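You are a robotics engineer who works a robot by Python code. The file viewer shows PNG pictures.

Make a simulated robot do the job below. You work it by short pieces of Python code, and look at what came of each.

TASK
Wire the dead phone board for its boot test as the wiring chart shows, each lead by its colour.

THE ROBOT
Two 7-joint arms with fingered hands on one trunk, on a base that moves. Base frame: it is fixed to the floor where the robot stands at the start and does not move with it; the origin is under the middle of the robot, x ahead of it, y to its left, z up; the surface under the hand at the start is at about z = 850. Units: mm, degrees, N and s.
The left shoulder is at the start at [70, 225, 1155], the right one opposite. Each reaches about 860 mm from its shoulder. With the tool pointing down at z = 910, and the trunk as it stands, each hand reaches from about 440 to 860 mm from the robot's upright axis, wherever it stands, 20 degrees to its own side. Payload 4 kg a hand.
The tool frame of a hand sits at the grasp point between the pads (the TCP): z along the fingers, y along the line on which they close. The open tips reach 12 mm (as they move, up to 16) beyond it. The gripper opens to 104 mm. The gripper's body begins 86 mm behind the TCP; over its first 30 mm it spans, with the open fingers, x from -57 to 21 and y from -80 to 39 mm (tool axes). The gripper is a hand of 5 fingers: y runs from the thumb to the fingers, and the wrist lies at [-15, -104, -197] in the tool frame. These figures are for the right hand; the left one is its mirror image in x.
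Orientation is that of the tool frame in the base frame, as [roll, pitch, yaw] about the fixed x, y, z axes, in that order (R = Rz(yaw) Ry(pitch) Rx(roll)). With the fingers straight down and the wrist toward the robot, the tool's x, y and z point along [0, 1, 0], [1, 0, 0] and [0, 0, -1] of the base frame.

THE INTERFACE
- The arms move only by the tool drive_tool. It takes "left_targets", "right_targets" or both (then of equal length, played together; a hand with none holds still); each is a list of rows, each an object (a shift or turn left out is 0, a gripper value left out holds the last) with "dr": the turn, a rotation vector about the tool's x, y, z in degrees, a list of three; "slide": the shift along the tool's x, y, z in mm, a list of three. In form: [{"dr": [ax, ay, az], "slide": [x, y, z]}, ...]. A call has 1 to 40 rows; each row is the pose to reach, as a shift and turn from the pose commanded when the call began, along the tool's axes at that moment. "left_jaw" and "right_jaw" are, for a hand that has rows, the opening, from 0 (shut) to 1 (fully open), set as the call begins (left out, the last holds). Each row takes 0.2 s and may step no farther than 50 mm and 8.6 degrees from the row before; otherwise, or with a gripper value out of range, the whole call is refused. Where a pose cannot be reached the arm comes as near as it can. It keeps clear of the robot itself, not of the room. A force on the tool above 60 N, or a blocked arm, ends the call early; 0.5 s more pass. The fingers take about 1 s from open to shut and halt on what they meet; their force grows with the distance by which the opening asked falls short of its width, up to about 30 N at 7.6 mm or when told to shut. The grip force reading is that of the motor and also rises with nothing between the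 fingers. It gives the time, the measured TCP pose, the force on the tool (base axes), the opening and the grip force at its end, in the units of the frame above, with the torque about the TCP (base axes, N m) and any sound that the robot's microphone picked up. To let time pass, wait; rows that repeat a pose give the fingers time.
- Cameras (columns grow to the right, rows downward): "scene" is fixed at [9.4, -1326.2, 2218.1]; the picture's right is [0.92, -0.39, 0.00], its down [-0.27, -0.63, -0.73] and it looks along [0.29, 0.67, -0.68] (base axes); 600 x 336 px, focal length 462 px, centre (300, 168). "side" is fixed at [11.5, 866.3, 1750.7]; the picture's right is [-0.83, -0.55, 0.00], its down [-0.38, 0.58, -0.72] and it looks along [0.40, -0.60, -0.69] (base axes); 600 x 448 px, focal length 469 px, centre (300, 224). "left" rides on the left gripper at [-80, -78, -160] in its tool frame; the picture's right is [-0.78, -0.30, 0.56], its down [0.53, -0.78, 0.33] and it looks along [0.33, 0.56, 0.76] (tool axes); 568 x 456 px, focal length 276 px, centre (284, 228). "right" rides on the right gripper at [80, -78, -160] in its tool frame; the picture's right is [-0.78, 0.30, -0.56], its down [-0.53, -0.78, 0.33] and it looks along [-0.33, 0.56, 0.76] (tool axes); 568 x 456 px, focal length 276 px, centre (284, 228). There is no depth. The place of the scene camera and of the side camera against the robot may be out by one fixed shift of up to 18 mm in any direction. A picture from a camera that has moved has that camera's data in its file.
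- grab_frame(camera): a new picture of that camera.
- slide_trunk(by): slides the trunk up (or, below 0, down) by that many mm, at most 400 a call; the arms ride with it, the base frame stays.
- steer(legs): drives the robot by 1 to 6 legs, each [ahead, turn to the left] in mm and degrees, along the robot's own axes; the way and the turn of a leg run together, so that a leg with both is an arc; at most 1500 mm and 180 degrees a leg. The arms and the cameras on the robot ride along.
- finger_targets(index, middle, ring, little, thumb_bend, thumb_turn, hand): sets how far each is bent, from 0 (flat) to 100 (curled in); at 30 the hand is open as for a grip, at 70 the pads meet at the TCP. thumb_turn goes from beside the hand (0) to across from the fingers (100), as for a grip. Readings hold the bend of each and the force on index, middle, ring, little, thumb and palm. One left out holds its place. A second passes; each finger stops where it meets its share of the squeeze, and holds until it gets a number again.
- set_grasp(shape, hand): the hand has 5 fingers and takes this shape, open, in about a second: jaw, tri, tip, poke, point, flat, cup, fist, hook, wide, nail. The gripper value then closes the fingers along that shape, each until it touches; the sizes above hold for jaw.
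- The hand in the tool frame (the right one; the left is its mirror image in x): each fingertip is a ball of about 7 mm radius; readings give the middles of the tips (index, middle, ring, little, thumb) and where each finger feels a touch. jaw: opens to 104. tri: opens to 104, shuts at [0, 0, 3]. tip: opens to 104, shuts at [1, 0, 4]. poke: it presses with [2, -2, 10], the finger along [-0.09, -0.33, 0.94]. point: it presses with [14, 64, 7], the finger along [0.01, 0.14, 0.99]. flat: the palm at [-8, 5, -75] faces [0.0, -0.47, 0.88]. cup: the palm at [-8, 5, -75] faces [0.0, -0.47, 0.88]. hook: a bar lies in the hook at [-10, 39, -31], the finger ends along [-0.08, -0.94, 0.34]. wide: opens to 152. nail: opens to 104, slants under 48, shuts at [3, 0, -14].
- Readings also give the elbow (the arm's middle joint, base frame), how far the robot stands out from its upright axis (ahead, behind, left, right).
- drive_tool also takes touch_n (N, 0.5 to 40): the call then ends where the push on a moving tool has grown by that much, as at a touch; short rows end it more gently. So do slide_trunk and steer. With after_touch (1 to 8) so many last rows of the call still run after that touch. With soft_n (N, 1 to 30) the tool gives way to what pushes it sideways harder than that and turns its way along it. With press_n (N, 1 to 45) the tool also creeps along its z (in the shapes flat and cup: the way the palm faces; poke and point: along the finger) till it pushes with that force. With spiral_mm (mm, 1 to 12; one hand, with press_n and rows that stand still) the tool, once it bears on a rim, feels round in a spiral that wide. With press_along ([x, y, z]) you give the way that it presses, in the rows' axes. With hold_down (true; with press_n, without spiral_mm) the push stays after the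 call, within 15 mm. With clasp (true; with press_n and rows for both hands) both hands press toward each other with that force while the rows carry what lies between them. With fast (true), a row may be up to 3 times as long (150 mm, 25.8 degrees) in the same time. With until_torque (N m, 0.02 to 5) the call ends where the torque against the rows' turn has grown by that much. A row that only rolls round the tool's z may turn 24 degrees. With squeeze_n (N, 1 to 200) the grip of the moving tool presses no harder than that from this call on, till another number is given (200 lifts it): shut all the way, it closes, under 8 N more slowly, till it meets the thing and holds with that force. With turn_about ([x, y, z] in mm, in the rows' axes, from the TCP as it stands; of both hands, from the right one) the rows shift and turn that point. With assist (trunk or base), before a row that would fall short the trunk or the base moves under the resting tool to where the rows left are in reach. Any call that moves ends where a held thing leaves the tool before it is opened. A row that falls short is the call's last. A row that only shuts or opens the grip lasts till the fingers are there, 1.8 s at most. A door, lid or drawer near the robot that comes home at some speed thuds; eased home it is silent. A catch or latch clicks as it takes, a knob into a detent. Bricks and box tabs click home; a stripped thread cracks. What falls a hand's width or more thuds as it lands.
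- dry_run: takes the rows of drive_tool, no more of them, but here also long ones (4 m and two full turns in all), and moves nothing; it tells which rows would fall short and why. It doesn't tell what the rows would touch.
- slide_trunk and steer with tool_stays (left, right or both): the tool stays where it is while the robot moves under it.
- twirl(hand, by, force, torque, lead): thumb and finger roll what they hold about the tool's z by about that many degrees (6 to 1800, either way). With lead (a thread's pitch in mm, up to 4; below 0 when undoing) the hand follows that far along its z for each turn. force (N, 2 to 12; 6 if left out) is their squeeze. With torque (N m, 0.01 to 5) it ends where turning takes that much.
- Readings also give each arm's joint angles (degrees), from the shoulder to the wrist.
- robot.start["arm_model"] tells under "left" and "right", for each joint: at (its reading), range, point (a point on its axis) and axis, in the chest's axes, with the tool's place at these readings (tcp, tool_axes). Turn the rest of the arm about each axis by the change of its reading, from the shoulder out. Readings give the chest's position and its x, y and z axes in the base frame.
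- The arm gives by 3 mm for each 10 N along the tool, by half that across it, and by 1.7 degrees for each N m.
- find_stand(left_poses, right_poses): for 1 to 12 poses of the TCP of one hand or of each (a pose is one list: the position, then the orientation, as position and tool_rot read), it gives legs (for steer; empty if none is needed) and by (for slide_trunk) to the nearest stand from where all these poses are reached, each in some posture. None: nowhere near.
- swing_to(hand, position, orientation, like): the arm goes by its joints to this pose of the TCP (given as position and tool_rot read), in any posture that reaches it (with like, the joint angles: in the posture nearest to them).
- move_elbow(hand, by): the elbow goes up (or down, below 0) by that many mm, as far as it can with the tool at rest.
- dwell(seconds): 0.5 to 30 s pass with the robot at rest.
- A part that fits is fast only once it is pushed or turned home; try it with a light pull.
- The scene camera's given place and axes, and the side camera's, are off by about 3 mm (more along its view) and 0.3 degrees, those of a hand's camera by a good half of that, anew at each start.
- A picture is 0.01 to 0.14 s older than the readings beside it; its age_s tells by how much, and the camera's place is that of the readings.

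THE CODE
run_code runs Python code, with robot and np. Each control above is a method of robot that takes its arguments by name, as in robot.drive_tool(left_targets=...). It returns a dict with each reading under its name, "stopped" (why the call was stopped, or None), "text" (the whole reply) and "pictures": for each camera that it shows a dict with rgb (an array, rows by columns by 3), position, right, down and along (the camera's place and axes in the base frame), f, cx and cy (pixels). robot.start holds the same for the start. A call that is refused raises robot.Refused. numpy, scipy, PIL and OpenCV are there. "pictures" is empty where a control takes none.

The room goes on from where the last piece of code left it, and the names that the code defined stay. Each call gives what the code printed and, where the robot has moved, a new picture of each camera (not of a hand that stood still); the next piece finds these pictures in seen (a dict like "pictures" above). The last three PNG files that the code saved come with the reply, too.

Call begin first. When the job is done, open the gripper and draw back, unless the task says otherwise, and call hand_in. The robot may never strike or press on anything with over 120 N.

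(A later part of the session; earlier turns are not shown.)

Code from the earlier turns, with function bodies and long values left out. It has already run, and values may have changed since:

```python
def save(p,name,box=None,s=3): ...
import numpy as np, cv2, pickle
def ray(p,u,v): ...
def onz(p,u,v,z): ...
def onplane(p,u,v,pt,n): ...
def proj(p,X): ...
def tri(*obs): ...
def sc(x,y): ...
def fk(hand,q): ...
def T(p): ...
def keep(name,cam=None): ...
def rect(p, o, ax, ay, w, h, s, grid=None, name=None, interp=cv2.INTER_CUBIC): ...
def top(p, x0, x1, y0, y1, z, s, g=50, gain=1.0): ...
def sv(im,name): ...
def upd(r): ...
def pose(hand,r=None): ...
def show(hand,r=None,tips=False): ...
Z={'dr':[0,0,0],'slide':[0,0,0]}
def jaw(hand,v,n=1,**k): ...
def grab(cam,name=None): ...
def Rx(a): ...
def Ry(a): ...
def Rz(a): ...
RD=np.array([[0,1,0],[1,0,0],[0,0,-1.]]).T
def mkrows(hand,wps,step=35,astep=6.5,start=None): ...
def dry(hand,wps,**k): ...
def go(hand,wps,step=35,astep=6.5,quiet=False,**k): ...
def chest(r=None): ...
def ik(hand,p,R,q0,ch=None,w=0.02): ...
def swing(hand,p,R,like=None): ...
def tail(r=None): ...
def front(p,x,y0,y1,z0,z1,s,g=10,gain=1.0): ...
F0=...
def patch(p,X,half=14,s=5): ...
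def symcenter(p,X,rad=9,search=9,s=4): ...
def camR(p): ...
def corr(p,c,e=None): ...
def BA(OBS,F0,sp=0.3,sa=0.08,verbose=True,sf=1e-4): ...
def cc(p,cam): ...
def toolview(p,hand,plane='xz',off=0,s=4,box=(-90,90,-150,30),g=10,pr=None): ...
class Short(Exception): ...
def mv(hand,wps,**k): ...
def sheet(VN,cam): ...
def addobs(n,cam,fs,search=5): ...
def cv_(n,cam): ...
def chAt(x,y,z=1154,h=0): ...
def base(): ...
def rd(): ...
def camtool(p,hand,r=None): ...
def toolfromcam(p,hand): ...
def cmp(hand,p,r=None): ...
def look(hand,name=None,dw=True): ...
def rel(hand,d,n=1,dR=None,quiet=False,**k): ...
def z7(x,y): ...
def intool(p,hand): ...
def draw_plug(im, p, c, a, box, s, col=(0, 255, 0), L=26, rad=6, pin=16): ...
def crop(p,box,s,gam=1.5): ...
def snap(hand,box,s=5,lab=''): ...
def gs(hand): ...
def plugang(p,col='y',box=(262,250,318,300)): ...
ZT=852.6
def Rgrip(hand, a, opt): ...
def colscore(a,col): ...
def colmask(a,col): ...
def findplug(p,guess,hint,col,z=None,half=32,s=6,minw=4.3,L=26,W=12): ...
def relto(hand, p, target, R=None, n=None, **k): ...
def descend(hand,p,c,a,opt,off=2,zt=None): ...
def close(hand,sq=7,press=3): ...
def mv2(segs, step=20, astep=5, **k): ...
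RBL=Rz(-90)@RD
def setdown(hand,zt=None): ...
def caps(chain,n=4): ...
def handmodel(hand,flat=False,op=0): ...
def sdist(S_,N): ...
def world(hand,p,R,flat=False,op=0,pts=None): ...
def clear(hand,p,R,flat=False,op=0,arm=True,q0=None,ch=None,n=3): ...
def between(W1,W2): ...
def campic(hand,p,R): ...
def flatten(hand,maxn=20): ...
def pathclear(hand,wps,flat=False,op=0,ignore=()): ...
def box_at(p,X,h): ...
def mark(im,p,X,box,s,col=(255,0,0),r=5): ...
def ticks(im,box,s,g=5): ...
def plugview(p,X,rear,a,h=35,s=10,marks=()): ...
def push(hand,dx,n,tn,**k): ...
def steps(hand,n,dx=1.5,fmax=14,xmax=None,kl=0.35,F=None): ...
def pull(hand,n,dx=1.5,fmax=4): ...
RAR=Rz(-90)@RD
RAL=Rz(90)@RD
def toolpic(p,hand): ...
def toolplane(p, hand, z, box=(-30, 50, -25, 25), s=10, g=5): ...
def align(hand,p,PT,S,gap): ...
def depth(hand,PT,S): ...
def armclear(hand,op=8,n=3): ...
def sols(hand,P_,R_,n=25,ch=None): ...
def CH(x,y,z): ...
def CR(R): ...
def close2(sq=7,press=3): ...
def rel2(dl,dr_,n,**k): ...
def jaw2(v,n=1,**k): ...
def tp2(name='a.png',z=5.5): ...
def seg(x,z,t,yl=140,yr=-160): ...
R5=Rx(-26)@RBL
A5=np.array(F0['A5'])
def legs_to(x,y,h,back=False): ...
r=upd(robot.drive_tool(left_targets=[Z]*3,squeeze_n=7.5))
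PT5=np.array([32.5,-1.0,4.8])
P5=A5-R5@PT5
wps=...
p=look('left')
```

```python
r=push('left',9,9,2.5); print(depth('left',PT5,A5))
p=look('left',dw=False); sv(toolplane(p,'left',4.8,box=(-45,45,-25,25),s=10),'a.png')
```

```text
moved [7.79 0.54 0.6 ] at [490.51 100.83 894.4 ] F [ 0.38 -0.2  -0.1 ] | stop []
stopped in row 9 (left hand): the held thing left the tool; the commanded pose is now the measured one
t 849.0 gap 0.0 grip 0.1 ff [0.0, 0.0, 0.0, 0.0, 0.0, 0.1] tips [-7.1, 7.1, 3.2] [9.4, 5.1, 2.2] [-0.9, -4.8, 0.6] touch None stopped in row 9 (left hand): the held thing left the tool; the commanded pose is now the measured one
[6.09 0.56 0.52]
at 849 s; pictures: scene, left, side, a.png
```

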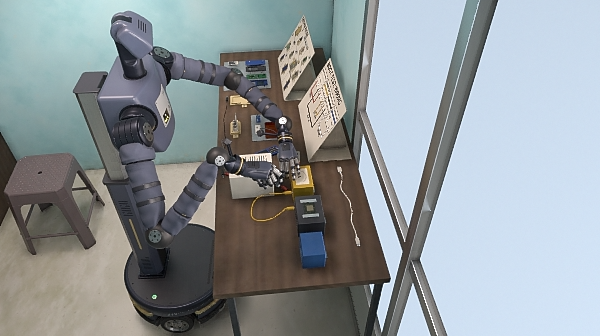

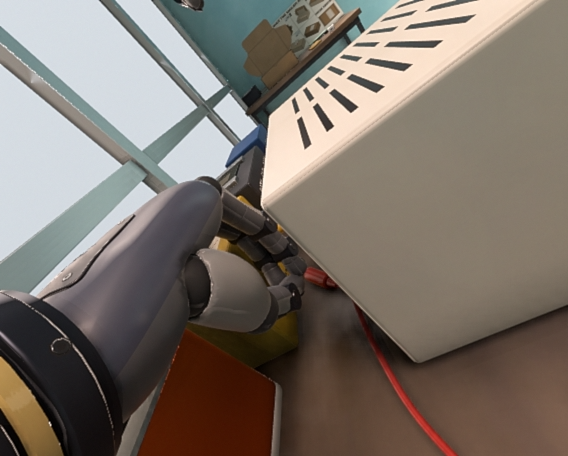

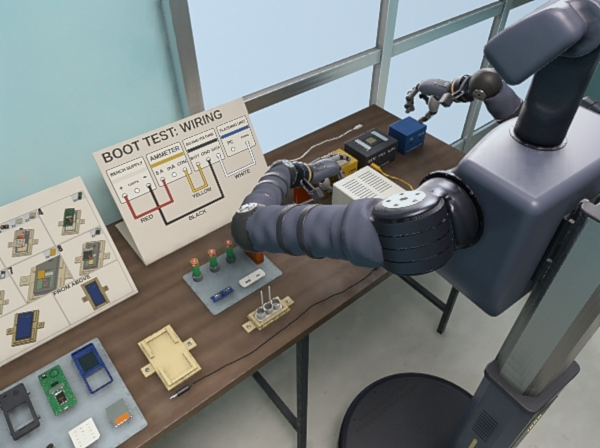

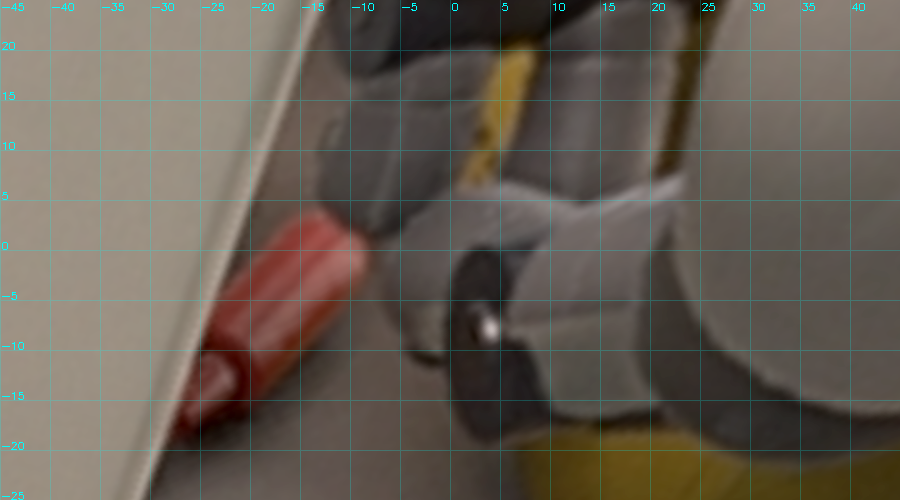

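```python
P_,R_=pose('left')
wps=[(P_+[-10,8,14],R5),((474,172,935),R5),((468,240,960),R5),((470,270,1010),Rx(-10)@RBL)]
print(pathclear('left',wps,flat=True))
mv('left',wps,step=20)
p=look('left'); sv(top(p,200,600,50,450,ZT+4,2.4,50,1.2),'a.png')
# test of finger speeds in free air
r=upd(robot.drive_tool(left_targets=[Z],left_jaw=0.27,squeeze_n=200)); gs('left'); print(r['left_bend'],r['left_fingertips'])
r=upd(robot.finger_targets(ring=0,little=0,hand='left')); print(r['t'],r['left_bend'],r['left_fingertips'])
r=upd(robot.drive_tool(left_targets=[Z],squeeze_n=8)); print(r['t'],r['left_bend'])
for i in range(2):
    r=upd(robot.finger_targets(index=66,middle=66,thumb_bend=65,hand='left')); print(r['t'],r['left_bend'],r['left_fingertips'])
r=upd(robot.finger_targets(index=69,middle=69,thumb_bend=67,hand='left')); print(r['t'],r['left_bend'],r['left_fingertips'])
```

```text
[(7.0, 'ring', 'ammeter'), (13.0, 'index', 'supply'), (13.4, 'index', 'supply'), (57.0, 'middle', 'bank')]
left t 852.3 pos [ 469.71  269.16 1009.4 ] x [1.0, 0.005, 0.005] z [0.006, -0.177, -0.984] F [ 0.13 -0.07 -0.8 ] gap 0.0 grip 0.2 stop None
   q [81.9, 48.1, -93.7, 93.2, 123.3, -48.6, -58.8] elbow [ 270.26  624.   1234.6 ]
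   err [-0.29 -0.84 -0.6 ] [-0.2 -0.3  0.3]
t 853.7 gap 28.6 grip 0.1 ff [0.0, 0.0, 0.1, 0.0, 0.1, 0.0] tips [-8.6, 21.7, 3.9] [8.1, 21.2, 4.2] [-0.4, -21.6, 2.7] touch None None
[59.0, 59.0, 95.0, 95.0, 59.0, 100.0] [[-8.6, 21.7, 3.9], [8.1, 21.2, 4.2], [24.4, -6.4, -54.4], [37.7, -8.1, -60.6], [-0.4, -21.6, 2.7]]
855.0 [59.0, 59.0, 75.0, 77.0, 59.0, 100.0] [[-8.6, 21.7, 3.9], [8.1, 21.2, 4.2], [26.8, 9.7, -21.8], [38.6, 5.8, -34.1], [-0.4, -21.6, 2.7]]
855.7 [59.0, 59.0, 68.0, 72.0, 59.0, 100.0]
857.0 [65.0, 66.0, 49.0, 58.0, 65.0, 100.0] [[-6.3, 14.1, 4.2], [11.4, 12.6, 3.3], [28.5, 39.0, -10.9], [42.4, 29.7, -23.5], [-1.4, -14.8, 2.9]]
858.3 [66.0, 66.0, 32.0, 44.0, 65.0, 100.0] [[-5.8, 12.1, 4.2], [11.4, 12.6, 3.3], [28.9, 58.8, -13.8], [45.6, 45.7, -26.4], [-1.4, -14.8, 2.9]]
859.6 [69.0, 69.0, 27.0, 33.0, 67.0, 100.0] [[-5.9, 9.6, 3.5], [10.5, 8.3, 4.5], [30.1, 65.0, -12.3], [48.3, 56.1, -26.6], [-0.9, -12.2, 2.6]]
at 860 s; pictures: scene, left, side, a.png
```

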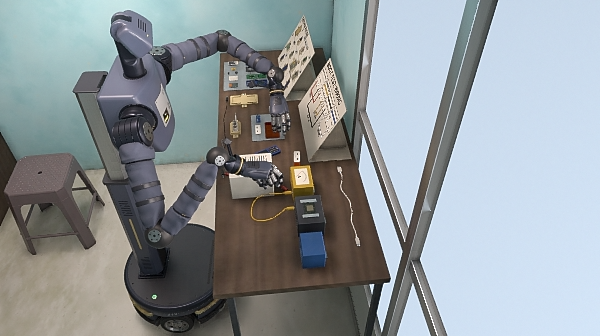

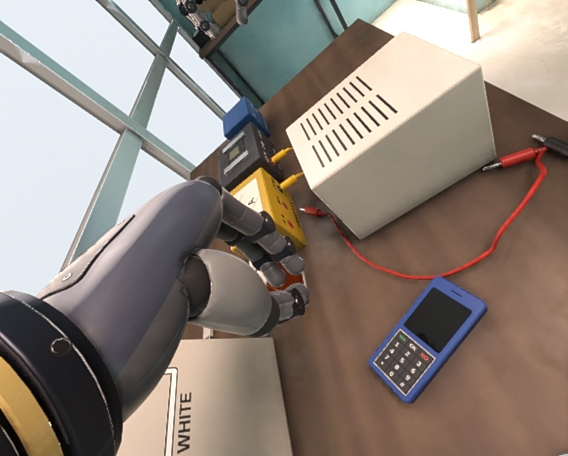

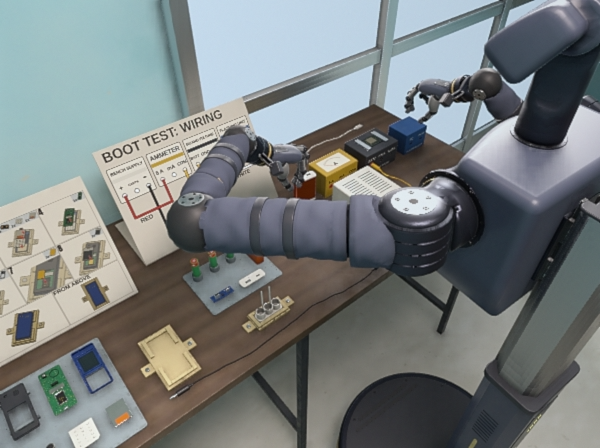

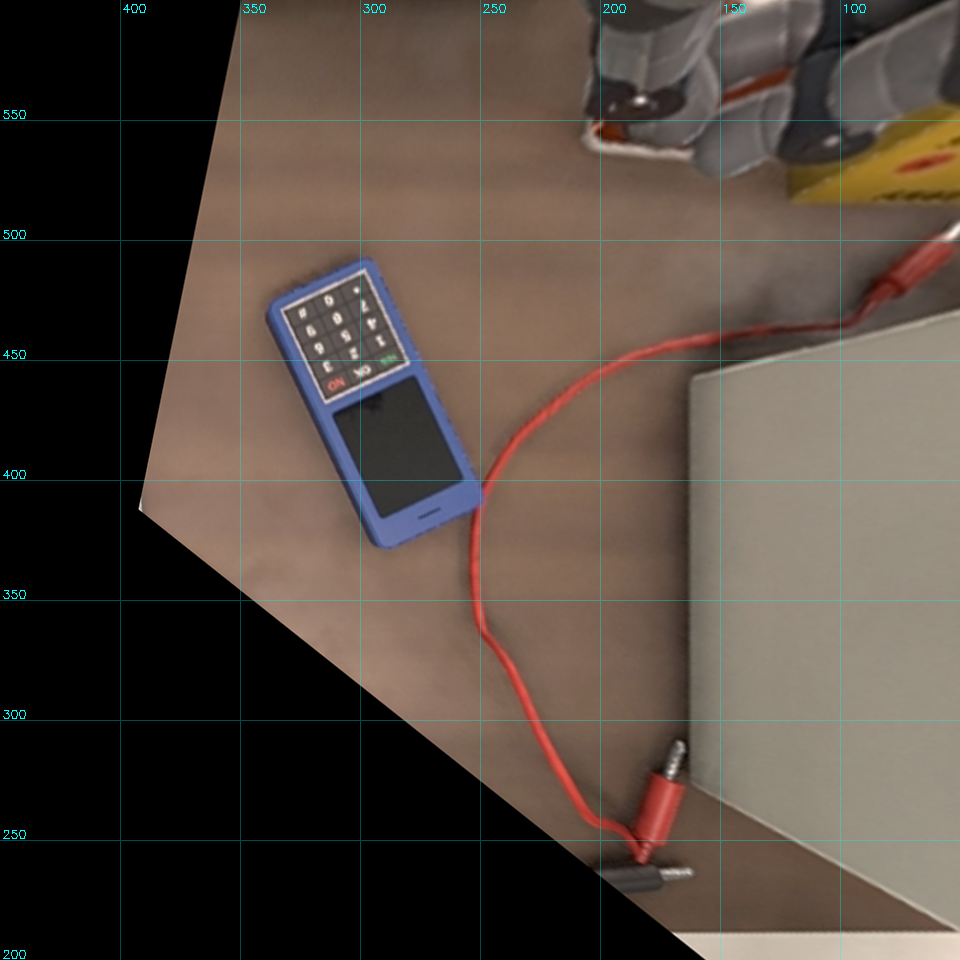

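```python
r=upd(robot.drive_tool(left_targets=[Z],left_jaw=0.27,squeeze_n=200))
PL=np.array(F0['plus']); MI=np.array(F0['minus'])
for nm,S in (('plus',PL),('minus',MI)):
  for hand,R0,sx in (('left',RAL,-1),('right',RAR,1)):
    for lean in (-40,-25,-10,0,10,25,40):
        R_=Rx(lean)@R0; P_=S+[10.5,0,0]-R_@np.array([sx*32.5,-1.5,5.5])
        W,N=world(hand,P_,R_); print(nm,hand,lean,sdist(W,N)[:2])
```

```text
plus left -40 [(2.0, 'thumb', 'supply'), (27.8, 'middle', 'table')]
plus left -25 [(-0.1, 'thumb', 'supply'), (31.8, 'index', 'table')]
plus left -10 [(-0.3, 'thumb', 'supply'), (34.5, 'index', 'table')]
plus left 0 [(-1.0, 'thumb', 'supply'), (36.4, 'index', 'table')]
plus left 10 [(-1.0, 'thumb', 'supply'), (35.4, 'thumb', 'table')]
plus left 25 [(-1.0, 'thumb', 'supply'), (32.3, 'thumb', 'table')]
plus left 40 [(-1.0, 'thumb', 'supply'), (29.4, 'thumb', 'table')]
plus right -40 [(1.3, 'index', 'supply'), (29.4, 'thumb', 'table')]
plus right -25 [(0.7, 'index', 'supply'), (32.3, 'thumb', 'table')]
plus right -10 [(0.7, 'index', 'supply'), (35.4, 'thumb', 'table')]
plus right 0 [(-0.1, 'thumb', 'supply'), (36.4, 'index', 'table')]
plus right 10 [(-0.3, 'thumb', 'supply'), (34.5, 'index', 'table')]
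plus right 25 [(-0.1, 'thumb', 'supply'), (31.8, 'index', 'table')]
plus right 40 [(-1.0, 'thumb', 'supply'), (27.8, 'middle', 'table')]
minus left -40 [(-0.9, 'thumb', 'supply'), (27.9, 'middle', 'table')]
minus left -25 [(-0.0, 'thumb', 'supply'), (31.9, 'index', 'table')]
minus left -10 [(-0.2, 'thumb', 'supply'), (34.6, 'index', 'table')]
minus left 0 [(0.3, 'thumb', 'supply'), (36.5, 'index', 'table')]
minus left 10 [(0.7, 'index', 'supply'), (35.4, 'thumb', 'table')]
minus left 25 [(0.8, 'index', 'supply'), (32.4, 'thumb', 'table')]
minus left 40 [(1.4, 'index', 'supply'), (29.5, 'thumb', 'table')]
minus right -40 [(-0.9, 'thumb', 'supply'), (29.5, 'thumb', 'table')]
minus right -25 [(-0.9, 'thumb', 'supply'), (32.4, 'thumb', 'table')]
minus right -10 [(-0.9, 'thumb', 'supply'), (35.4, 'thumb', 'table')]
minus right 0 [(-0.9, 'thumb', 'supply'), (36.5, 'index', 'table')]
minus right 10 [(-0.2, 'thumb', 'supply'), (34.6, 'index', 'table')]
minus right 25 [(-0.0, 'thumb', 'supply'), (31.9, 'index', 'table')]
minus right 40 [(2.6, 'thumb', 'supply'), (27.9, 'middle', 'table')]
at 860 s; pictures: scene, left, side
```

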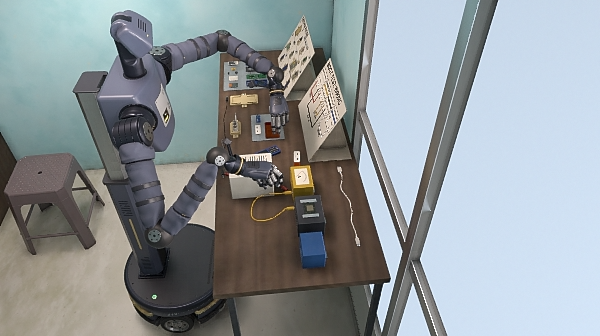

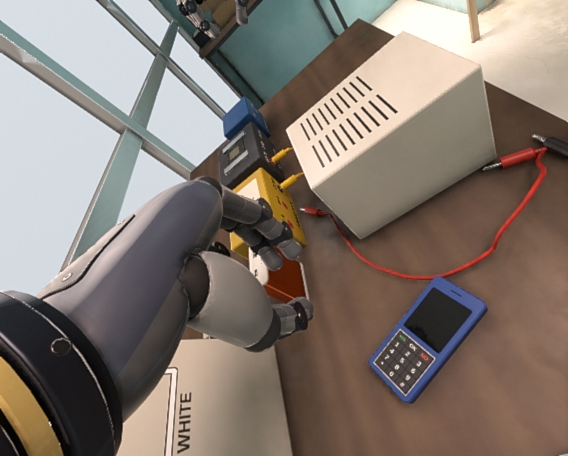

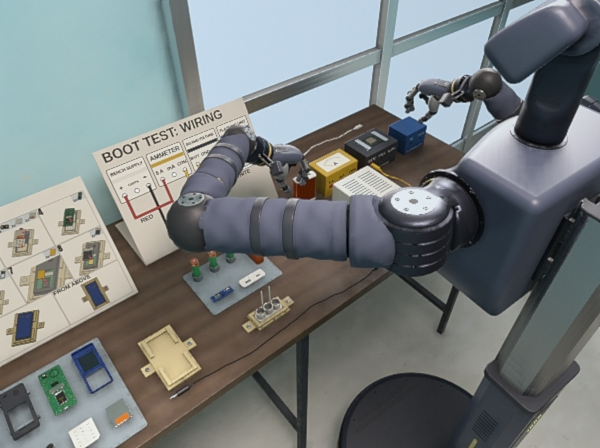

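```python
RP=Ry(-2)@Rx(-42)@RAL; PTA=np.array([-33.,-1.5,5.5]); PP=PL-RP@PTA; print(PP)
W,N=world('left',PP+[10.5,0,0],RP); print(sdist(W,N)[:3])
for (bx,by,cz) in [(-260,0,1250),(-260,-100,1250),(-300,-50,1250),(-260,60,1250)]:
    ch=chAt(bx,by,cz,0); print('stand',bx,by,cz); q=[50,40,-70,90,30,-60,60]
    for P_,R_ in [((345,225,866),RD),((300,350,866),RD),((280,260,866),RD),((240,200,895),Rx(-20)@Rz(45)@RD),(PP,RP)]:
        s,q,e,W=clear('left',np.array(P_,float),R_,q0=q,ch=ch,op=0); print(' L',np.round(P_),q,e,[x for x in s if x[2]!='table'][:2])
```

```text
[238.93 145.34 896.42]
[(5.4, 'index', 'supply'), (25.4, 'middle', 'table'), (53.0, 'middle', 'apron')]
stand -260 0 1250
 L [345 225 866] [52.0, 45.0, -69.0, 93.0, 34.0, -60.0, 54.0] 0.0 [(6.1, 'middle', 'phone'), (25.3, 'cam', 'supply')]
 L [300 350 866] [48.0, 64.0, -69.0, 98.0, 43.0, -47.0, 47.0] 0.0 [(15.6, 'little', 'jig'), (32.8, 'thumb', 'apron')]
 L [280 260 866] [47.0, 57.0, -69.0, 107.0, 32.0, -59.0, 59.0] 0.0 [(31.0, 'thumb', 'apron'), (58.2, 'middle', 'phone')]
 L [240 200 895] [42.0, 48.0, -60.0, 115.0, 34.0, -88.0, 106.0] 0.0 [(32.6, 'index', 'supply'), (54.9, 'middle', 'apron')]
 L [239. 145. 896.] [39.0, 36.0, -45.0, 103.0, 55.0, -100.0, 136.0] 0.0 [(15.6, 'thumb', 'supply'), (53.2, 'middle', 'apron')]
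stand -260 -100 1250
 L [345 225 866] [51.0, 55.0, -68.0, 89.0, 44.0, -49.0, 43.0] 0.0 [(6.1, 'middle', 'phone'), (25.3, 'cam', 'supply')]
 L [300 350 866] [48.0, 70.0, -68.0, 87.0, 60.0, -36.0, 27.0] 0.0 [(15.6, 'little', 'jig'), (32.8, 'thumb', 'apron')]
 L [280 260 866] [44.0, 67.0, -66.0, 101.0, 42.0, -46.0, 47.0] 0.0 [(31.0, 'thumb', 'apron'), (58.2, 'middle', 'phone')]
 L [240 200 895] [38.0, 63.0, -55.0, 113.0, 42.0, -75.0, 98.0] 0.0 [(32.6, 'index', 'supply'), (54.9, 'middle', 'apron')]
 L [239. 145. 896.] [39.0, 51.0, -46.0, 102.0, 64.0, -91.0, 127.0] 0.0 [(15.6, 'thumb', 'supply'), (53.2, 'middle', 'apron')]
stand -300 -50 1250
 L [345 225 866] [55.0, 45.0, -68.0, 82.0, 42.0, -53.0, 44.0] 0.0 [(6.1, 'middle', 'phone'), (25.3, 'cam', 'supply')]
 L [300 350 866] [51.0, 61.0, -68.0, 84.0, 54.0, -42.0, 32.0] 0.0 [(15.6, 'little', 'jig'), (32.8, 'thumb', 'apron')]
 L [280 260 866] [49.0, 57.0, -67.0, 96.0, 40.0, -52.0, 49.0] 0.0 [(31.0, 'thumb', 'apron'), (58.2, 'middle', 'phone')]
 L [240 200 895] [45.0, 52.0, -59.0, 107.0, 39.0, -80.0, 99.0] 0.0 [(32.6, 'index', 'supply'), (54.9, 'middle', 'apron')]
 L [239. 145. 896.] [45.0, 40.0, -49.0, 93.0, 60.0, -94.0, 129.0] 0.0 [(15.6, 'thumb', 'supply'), (53.2, 'middle', 'apron')]
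stand -260 60 1250
 L [345 225 866] [53.0, 37.0, -71.0, 92.0, 30.0, -65.0, 59.0] 0.0 [(6.1, 'middle', 'phone'), (25.3, 'cam', 'supply')]
 L [300 350 866] [49.0, 58.0, -70.0, 102.0, 36.0, -54.0, 54.0] 0.0 [(15.6, 'little', 'jig'), (32.8, 'thumb', 'apron')]
 L [280 260 866] [48.0, 49.0, -71.0, 108.0, 28.0, -66.0, 64.0] 0.0 [(31.0, 'thumb', 'apron'), (58.2, 'middle', 'phone')]
 L [240 200 895] [42.0, 38.0, -60.0, 114.0, 29.0, -95.0, 109.0] 0.0 [(32.6, 'index', 'supply'), (54.9, 'middle', 'apron')]
 L [239. 145. 896.] [38.0, 25.0, -44.0, 101.0, 47.0, -105.0, 139.0] 0.0 [(15.6, 'thumb', 'supply'), (53.2, 'middle', 'apron')]
at 860 s; pictures: none, as the robot has not moved
```

```python
mv('left',[((450,330,1060),Rz(-20)@RD)])
r=upd(robot.steer(legs=[[-215,0]])); lg=legs_to(-280,-90,0); print(lg)
r=upd(robot.steer(legs=lg)); print(r['stopped'],base(),chest()[0]); show('left'); show('right')
mv('left',[((310,310,1000),RD)])
p=look('left'); sv(top(p,200,560,50,410,ZT+3,2.6,20,1.2),'a.png')
```

```text
left t 862.9 pos [ 448.33  328.38 1061.6 ] x [0.347, 0.938, 0.002] z [-0.004, 0.003, -1.0] F [ 0.24 -0.45  1.  ] gap 27.7 grip 0.1 stop None
   q [106.3, 55.7, -110.8, 124.2, 60.9, -57.8, 62.2] elbow [ 232.89  657.92 1316.8 ]
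   err [-1.67 -1.62  1.6 ] [ 0.2   0.25 -0.3 ]
[[0, -87.46294937698062], [286.0616453472261, 0], [0, 90.7629493769806]]
None [-282.33  -92.96   -1.1 ] [-279.08  -91.64 1268.5 ]
left t 874.6 pos [ 223.74   69.9  1060.9 ] x [0.311, 0.951, 0.003] z [-0.006, 0.005, -1.0] F [-0.17 -0.47 -0.1 ] gap 27.7 grip 0.1 stop None
   q [106.1, 55.7, -110.6, 124.2, 61.1, -57.9, 61.8] elbow [  -4.9   391.03 1318.3 ]
right t 874.6 pos [ 221.8  -382.23 1080.1 ] x [-0.03, 1.0, -0.003] z [0.342, 0.007, -0.94] F [-0.03  0.1   0.4 ] gap 28.4 grip 0.1 stop None
   q [13.9, 42.4, -2.6, 134.1, 29.8, -81.4, 27.8] elbow [-144.48 -541.25 1032.9 ]
left t 876.7 pos [ 312.03  310.01 1000.8 ] x [0.005, 1.0, 0.002] z [-0.002, 0.002, -1.0] F [-1.   -0.83  0.  ] gap 27.7 grip 0.0 stop None
   q [98.0, 70.5, -112.9, 95.3, 69.2, -42.3, 37.1] elbow [ -71.05  433.9  1283.3 ]
   err [2.03 0.01 0.8 ] [ 0.1  0.1 -0.3]
at 877 s; pictures: scene, right, left, side, a.png
```

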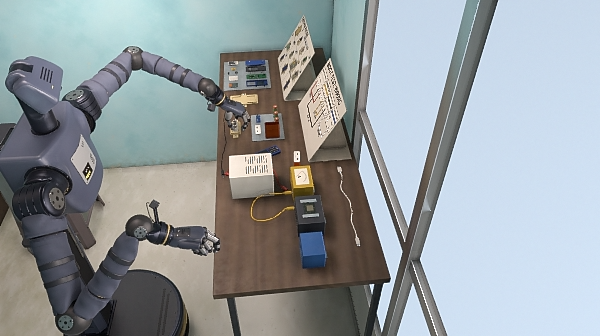

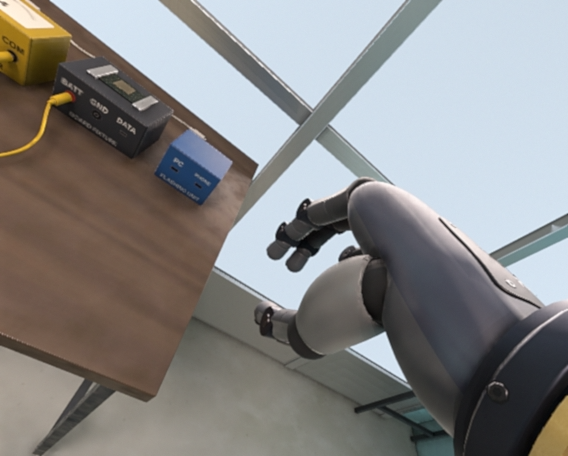

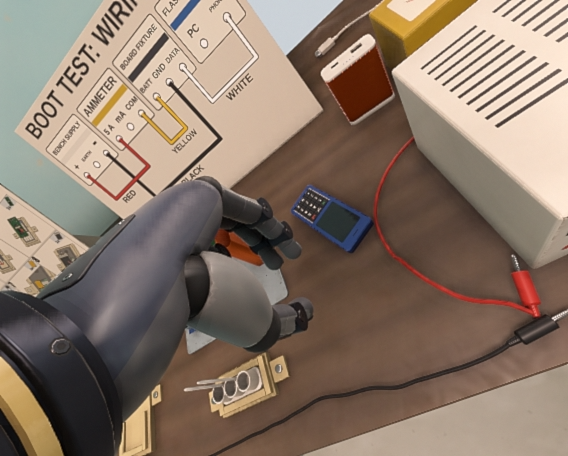

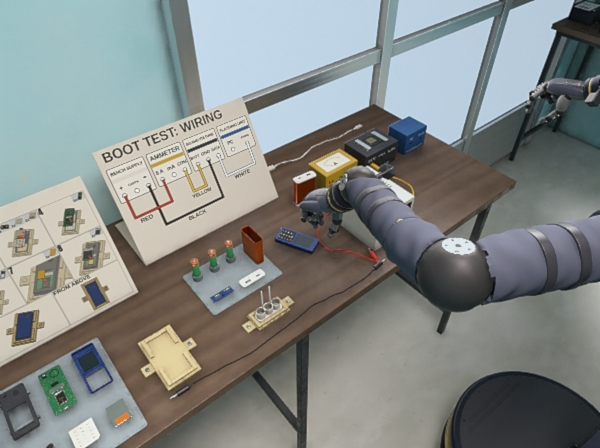

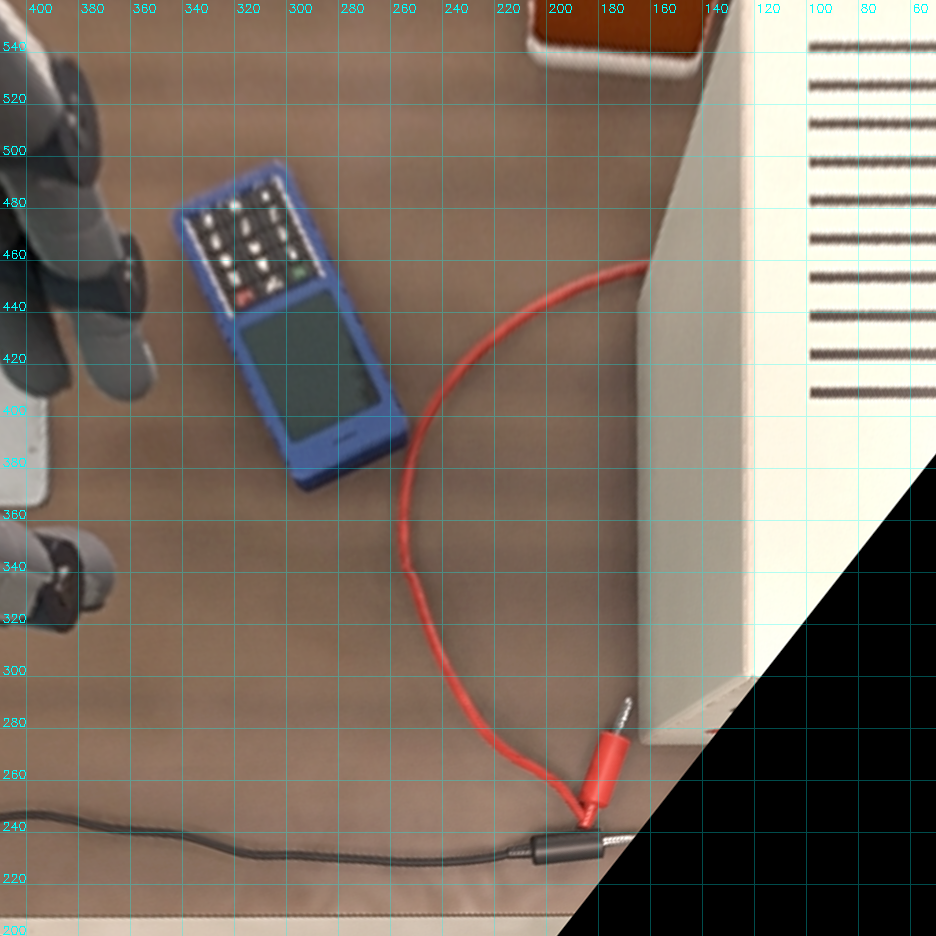

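```python
jaw('left',0.03,squeeze_n=200)
wps=[((322,222,930),RD),((322,222,ZT+22),RD)]; print(pathclear('left',wps,ignore=('table',)))
mv('left',wps)
rel('left',[0,0,-14],10,touch_n=1.5,quiet=True); show('left')
rel('left',[0,0,1.0],1,quiet=True)
r=rel('left',[0,92,0],10,quiet=True); show('left')
mv('left',[((322,300,ZT+40),RD),((300,300,ZT+100),RD)])
jaw('left',0.27)
p=look('left'); sv(top(p,200,560,50,410,ZT+4,2.6,20,1.2),'a.png')
```

```text
[(38.7, 'index', 'supply'), (29.2, 'middle', 'phone')]
left t 880.2 pos [320.01 219.49 875.4 ] x [-0.003, 1.0, 0.0] z [0.0, 0.0, -1.0] F [0.19 0.06 0.6 ] gap 3.0 grip 0.1 stop None
   q [84.4, 54.8, -117.7, 91.4, 43.5, -35.4, 70.0] elbow [   3.05  388.69 1239.  ]
   err [-1.99 -2.51  0.8 ] [ 0.  -0.   0.2]
left t 882.9 pos [321.8  220.47 863.3 ] x [-0.003, 1.0, 0.0] z [0.0, 0.0, -1.0] F [-0.34 -1.26 -0.2 ] gap 2.9 grip 0.0 stop stopped in row 10 (left hand): the force on the tool changed by as much as was asked; the commanded pose now lies on the row's line, as far along as the tool got
   q [82.3, 54.1, -117.1, 89.8, 41.9, -34.4, 71.0] elbow [   5.31  384.79 1229.7 ]
left t 885.9 pos [319.73 314.19 863.9 ] x [-0.003, 1.0, -0.002] z [0.0, -0.002, -1.0] F [-0.12  0.38  0.4 ] gap 2.9 grip 0.0 stop None
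   q [86.2, 60.3, -123.5, 82.3, 56.4, -22.7, 53.4] elbow [ -21.45  405.47 1243.2 ]
left t 889.6 pos [298.3  300.61 950.7 ] x [-0.003, 1.0, 0.0] z [0.0, 0.0, -1.0] F [ 0.36  0.53 -1.4 ] gap 2.9 grip 0.0 stop None
   q [96.8, 68.9, -120.4, 96.4, 60.7, -35.8, 47.6] elbow [ -62.84  431.43 1274.6 ]
   err [-1.7   0.61 -1.9 ] [ 0.  -0.   0.2]
at 891 s; pictures: scene, left, side, a.png
```

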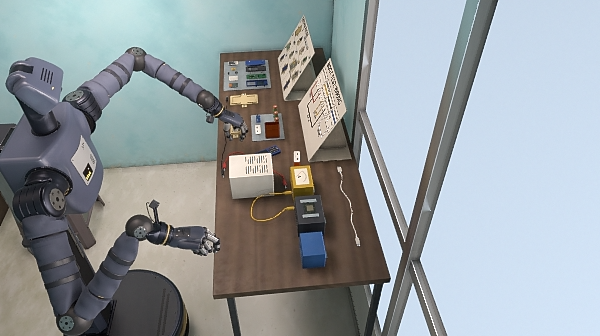

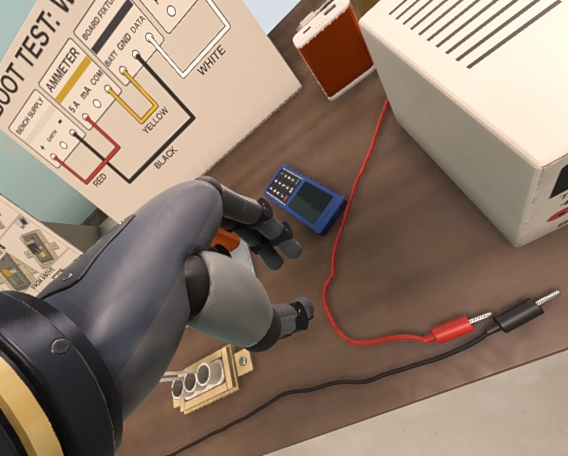

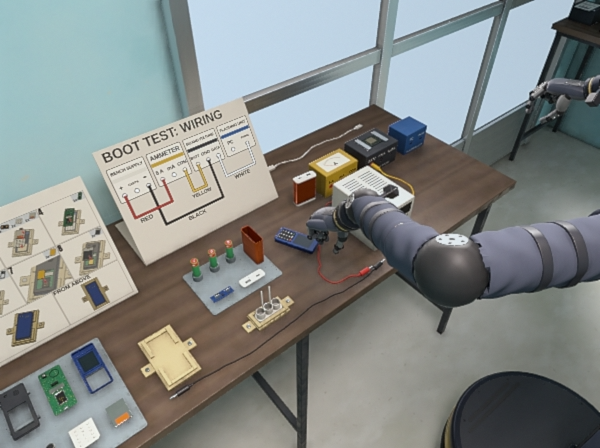

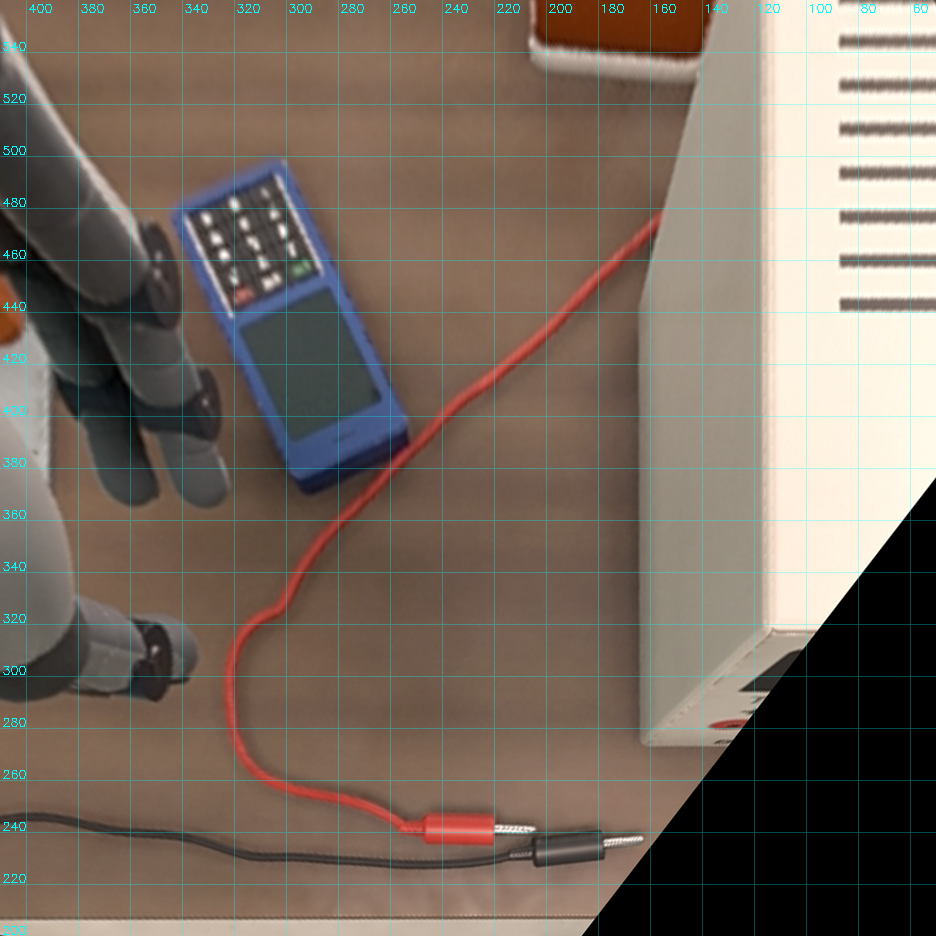

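```python
mv('left',[((243,252,ZT+60),RD)])
p=look('left'); c1,a1,v=findplug(p,(241,234),(0,-1),'r'); sv(v,'b.png')
descend('left',p,c1,a1,'A',off=2); close('left'); rel('left',[0,0,20],2,quiet=True); gs('left')
p=look('left',dw=False); sv(toolplane(p,'left',5.5,box=(-45,35,-25,25),s=10),'a.png')
```

```text
left t 892.0 pos [245.25 252.35 912.8 ] x [0.005, 1.0, -0.0] z [0.002, -0.0, -1.0] F [-0.44  0.39 -0.1 ] gap 26.7 grip 0.1 stop None
   q [91.1, 70.8, -121.2, 109.3, 39.8, -39.3, 68.4] elbow [ -74.22  435.01 1261.2 ]
   err [2.25 0.35 0.2 ] [-0.  -0.1 -0.3]
plug [241.71 234.01] dir -91.8 len 27.0 w 11.8
target [241.78 236.01] at [240.55 233.5  861.5 ]
t 896.1 gap 27.9 grip 0.1 ff [0.3, 0.0, 0.1, 0.1, 0.1, 0.1] tips [-8.7, 20.4, 3.9] [9.4, 21.2, 3.7] [0.0, -21.7, 3.1] touch [[-13.3, 22.3, 11.7], None, None, None, None] stopped in row 7 (left hand): the force on the tool changed by as much as was asked; the commanded pose now lies on the row's line, as far along as the tool got
t 898.4 gap 2.1 grip 7.3 ff [5.2, 4.4, 0.0, 0.0, 7.5, 0.0] tips [-9.6, 7.6, 5.1] [7.8, 8.7, 5.3] [-0.8, -13.9, 4.2] touch [[-8.9, 2.1, 6.2], [8.9, 4.4, 6.3], None, None, [-0.2, -8.3, 5.0]] None
t 899.2 gap 1.8 grip 6.9 ff [4.2, 3.3, 0.0, 0.0, 8.1, 0.0] tips [-9.6, 7.6, 5.1] [7.8, 8.7, 5.3] [-0.8, -13.9, 4.2] touch [[-8.9, 2.6, 5.3], [8.8, 3.1, 5.8], None, None, [0.1, -8.5, 5.1]] None
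at 899 s; pictures: scene, left, side, b.png, a.png
```

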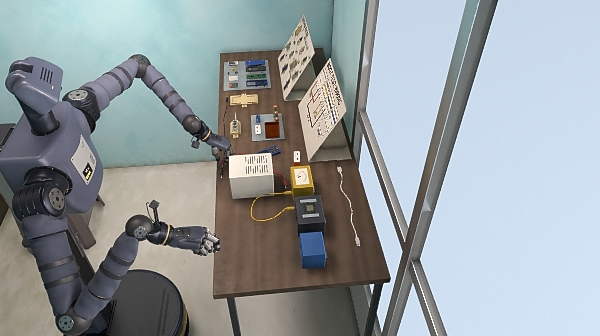

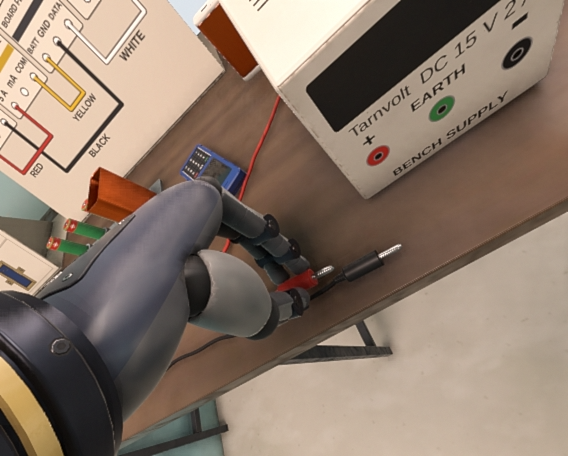

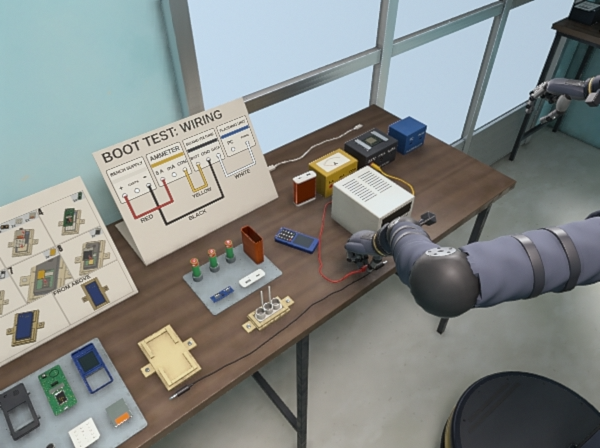

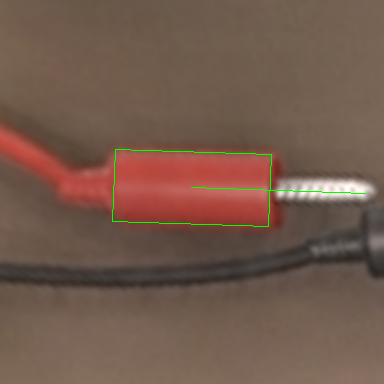

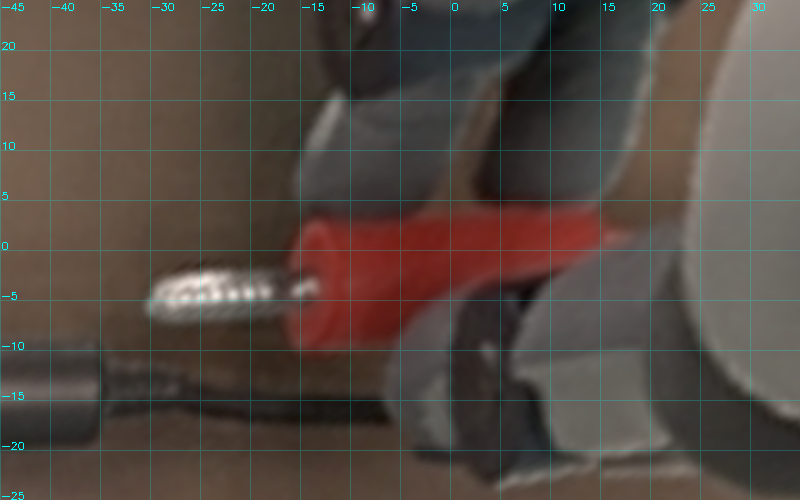

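```python
R45=Rz(45)@RD
mv('left',[((275,255,ZT+26),R45)],step=20)
setdown('left'); rel('left',[0,0,42],3,quiet=True); rel('left',[-10,10,0],1,quiet=True)
p=look('left'); c1,a1,v=findplug(p,(275,255),(1,-1),'r'); sv(v,'b.png')
descend('left',p,c1,a1,'A',off=3.5)
p=look('left',dw=False); sv(toolplane(p,'left',4.8,box=(-45,35,-25,25),s=10),'a.png')
```

```text
left t 901.3 pos [277.13 255.26 875.1 ] x [-0.708, 0.706, -0.002] z [-0.004, -0.006, -1.0] F [-1.02 -0.42 -0.6 ] gap 1.8 grip 6.9 stop None
   q [81.2, 54.5, -113.4, 99.2, 39.6, -69.7, 112.0] elbow [   0.13  386.63 1227.2 ]
   err [ 2.13  0.26 -3.5 ] [-0.35  0.21  0.1 ]
down at [274.5  255.28 863.6 ]
t 905.8 gap 28.6 grip 0.0 ff [0.1, 0.1, 0.0, 0.0, 0.0, 0.1] tips [-8.8, 20.7, 3.8] [9.4, 20.5, 4.1] [0.2, -21.6, 3.7] touch None None
plug [266.99 248.64] dir -49.9 len 26.5 w 11.4
target [264.74 251.32] at [263.98 252.42 861.6 ]
t 913.2 gap 28.1 grip 0.0 ff [0.0, 0.6, 0.0, 0.1, 0.0, 0.1] tips [-8.8, 20.7, 3.8] [8.0, 21.0, 3.7] [0.2, -21.6, 3.7] touch [None, [11.3, 18.8, 11.9], None, None, None] stopped in row 8 (left hand): the force on the tool changed by as much as was asked; the commanded pose now lies on the row's line, as far along as the tool got
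at 913 s; pictures: scene, left, side, b.png, a.png
```

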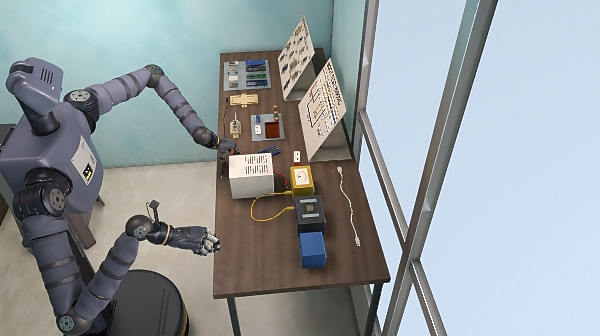

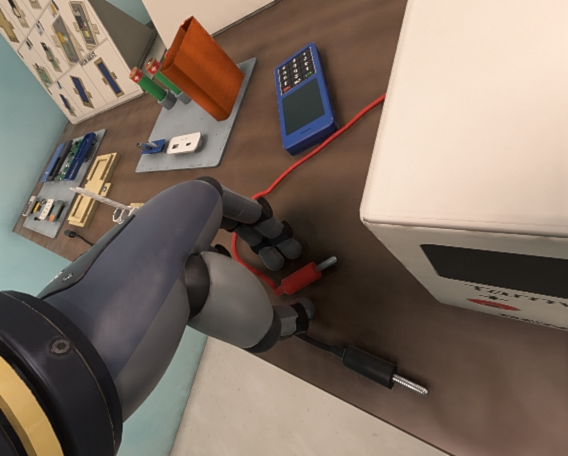

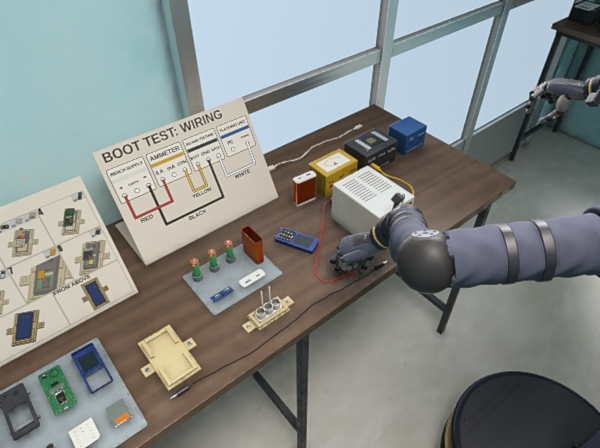

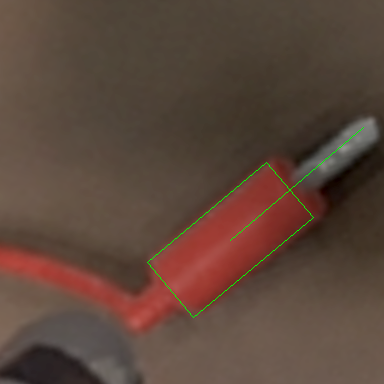

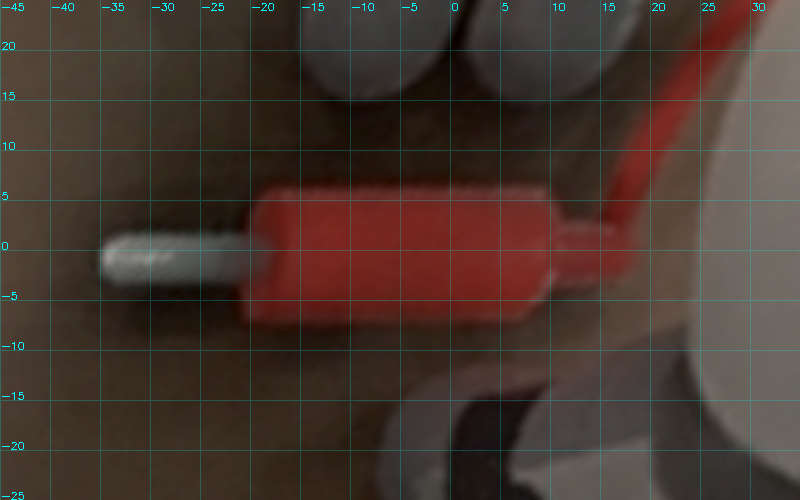

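```python
P_,R_=pose('left'); rel('left',R_@np.array([-2.0,0,0]),1,quiet=True)
close('left'); rel('left',[0,0,18],2,quiet=True); gs('left')
wps=[((238,215,895),Ry(-1)@Rx(-22)@Rz(68)@RD),((230,165,897),RP),(PP+[-4,0,0],RP)]
print(pathclear('left',wps,ignore=('table',)))
mv('left',wps,step=22,astep=6.5); gs('left')
p=look('left'); im=toolplane(p,'left',5.5,box=(-55,25,-25,25),s=10)
sv(im,'a.png'); sv(plugview(p,PL,None,None,h=30,s=12,marks=(PL,)),'b.png'); print(p['tool'][0], p['tool'][1].T@(PL-p['tool'][0]))
```

```text
t 916.3 gap 5.4 grip 7.0 ff [6.4, 2.7, 0.1, 0.1, 7.0, 0.1] tips [-9.4, 7.2, 4.9] [7.8, 8.5, 3.8] [0.0, -13.2, 3.4] touch [[-8.0, 3.8, 7.9], [9.4, 4.1, 4.9], None, None, [0.0, -7.7, 4.8]] None
t 917.1 gap 5.3 grip 6.7 ff [3.9, 2.7, 0.1, 0.0, 6.7, 0.0] tips [-9.4, 7.2, 4.9] [7.8, 8.5, 3.8] [0.0, -13.2, 3.4] touch [[-8.5, 2.4, 6.8], [9.0, 4.0, 5.1], None, None, [0.4, -8.2, 5.0]] None
[(45.5, 'middle', 'apron'), (26.1, 'index', 'supply'), (19.2, 'thumb', 'supply')]
left t 920.0 pos [236.41 146.22 896.  ] x [-0.999, 0.002, -0.037] z [0.026, -0.665, -0.746] F [ 0.03 -0.1  -0.4 ] gap 4.8 grip 7.1 stop None
   q [75.4, 56.5, -98.2, 97.8, 80.9, -66.1, 134.0] elbow [  -9.65  392.49 1213.9 ]
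   err [ 1.49  0.87 -0.42] [ 0.3  -0.1  -0.09]
t 920.0 gap 4.8 grip 7.1 ff [3.9, 2.7, 0.0, 0.0, 6.7, 0.0] tips [-9.1, 7.3, 4.0] [7.8, 8.5, 3.8] [1.0, -12.9, 3.3] touch [[-9.3, 3.1, 5.7], [9.2, 4.1, 4.7], None, None, [0.1, -8.6, 5.2]] None
[235.77 146.9  895.39] [-36.19  -3.14   5.94]
at 920 s; pictures: scene, left, side, a.png, b.png
```

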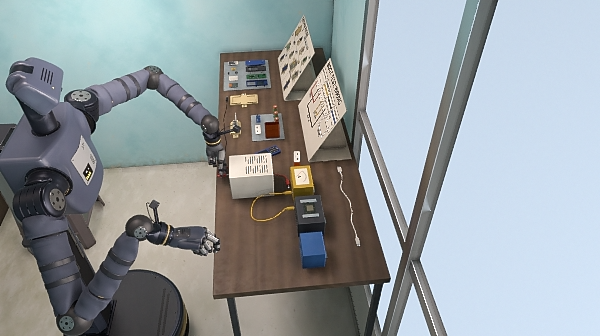

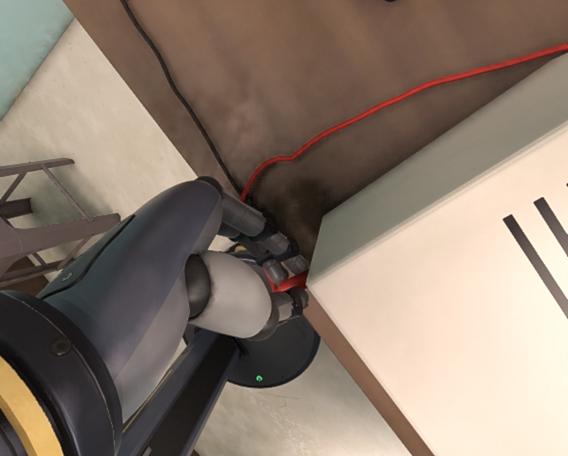

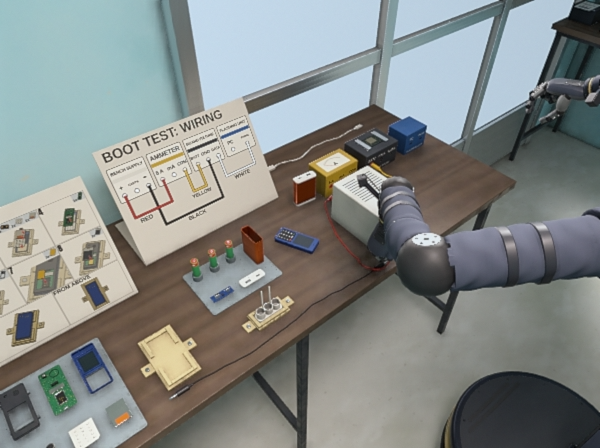

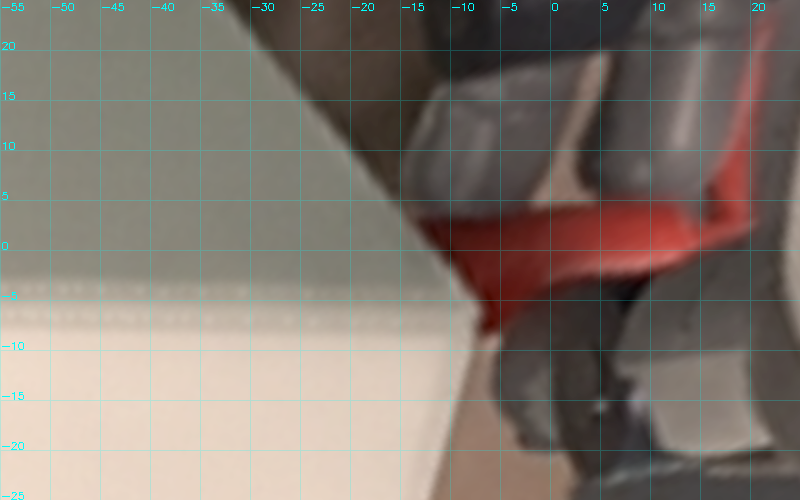

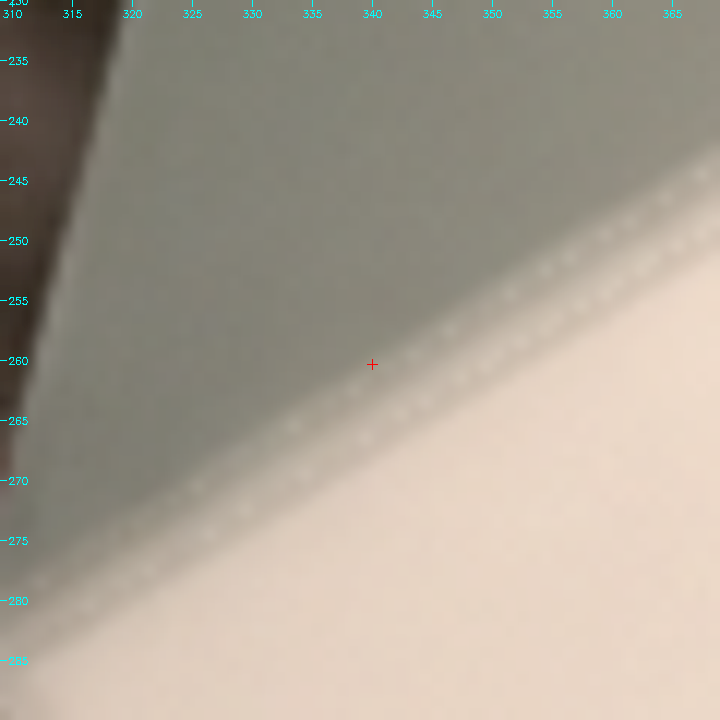

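```python
rel('left',[-26,0,0],2,dR=[0,0,3],quiet=True); gs('left')
p=look('left',dw=False); sv(toolplane(p,'left',5.5,box=(-45,25,-20,20),s=14),'a.png'); print(p['tool'][0])
```

```text
t 921.4 gap 4.8 grip 7.2 ff [3.8, 2.6, 0.1, 0.0, 6.7, 0.1] tips [-9.1, 7.3, 4.0] [7.8, 8.5, 3.8] [1.0, -12.9, 3.3] touch [[-7.7, 2.8, 6.1], [8.9, 3.4, 4.7], None, None, [-0.2, -7.4, 5.0]] None
[208.49 145.14 895.17]
at 922 s; pictures: scene, left, side, a.png
```

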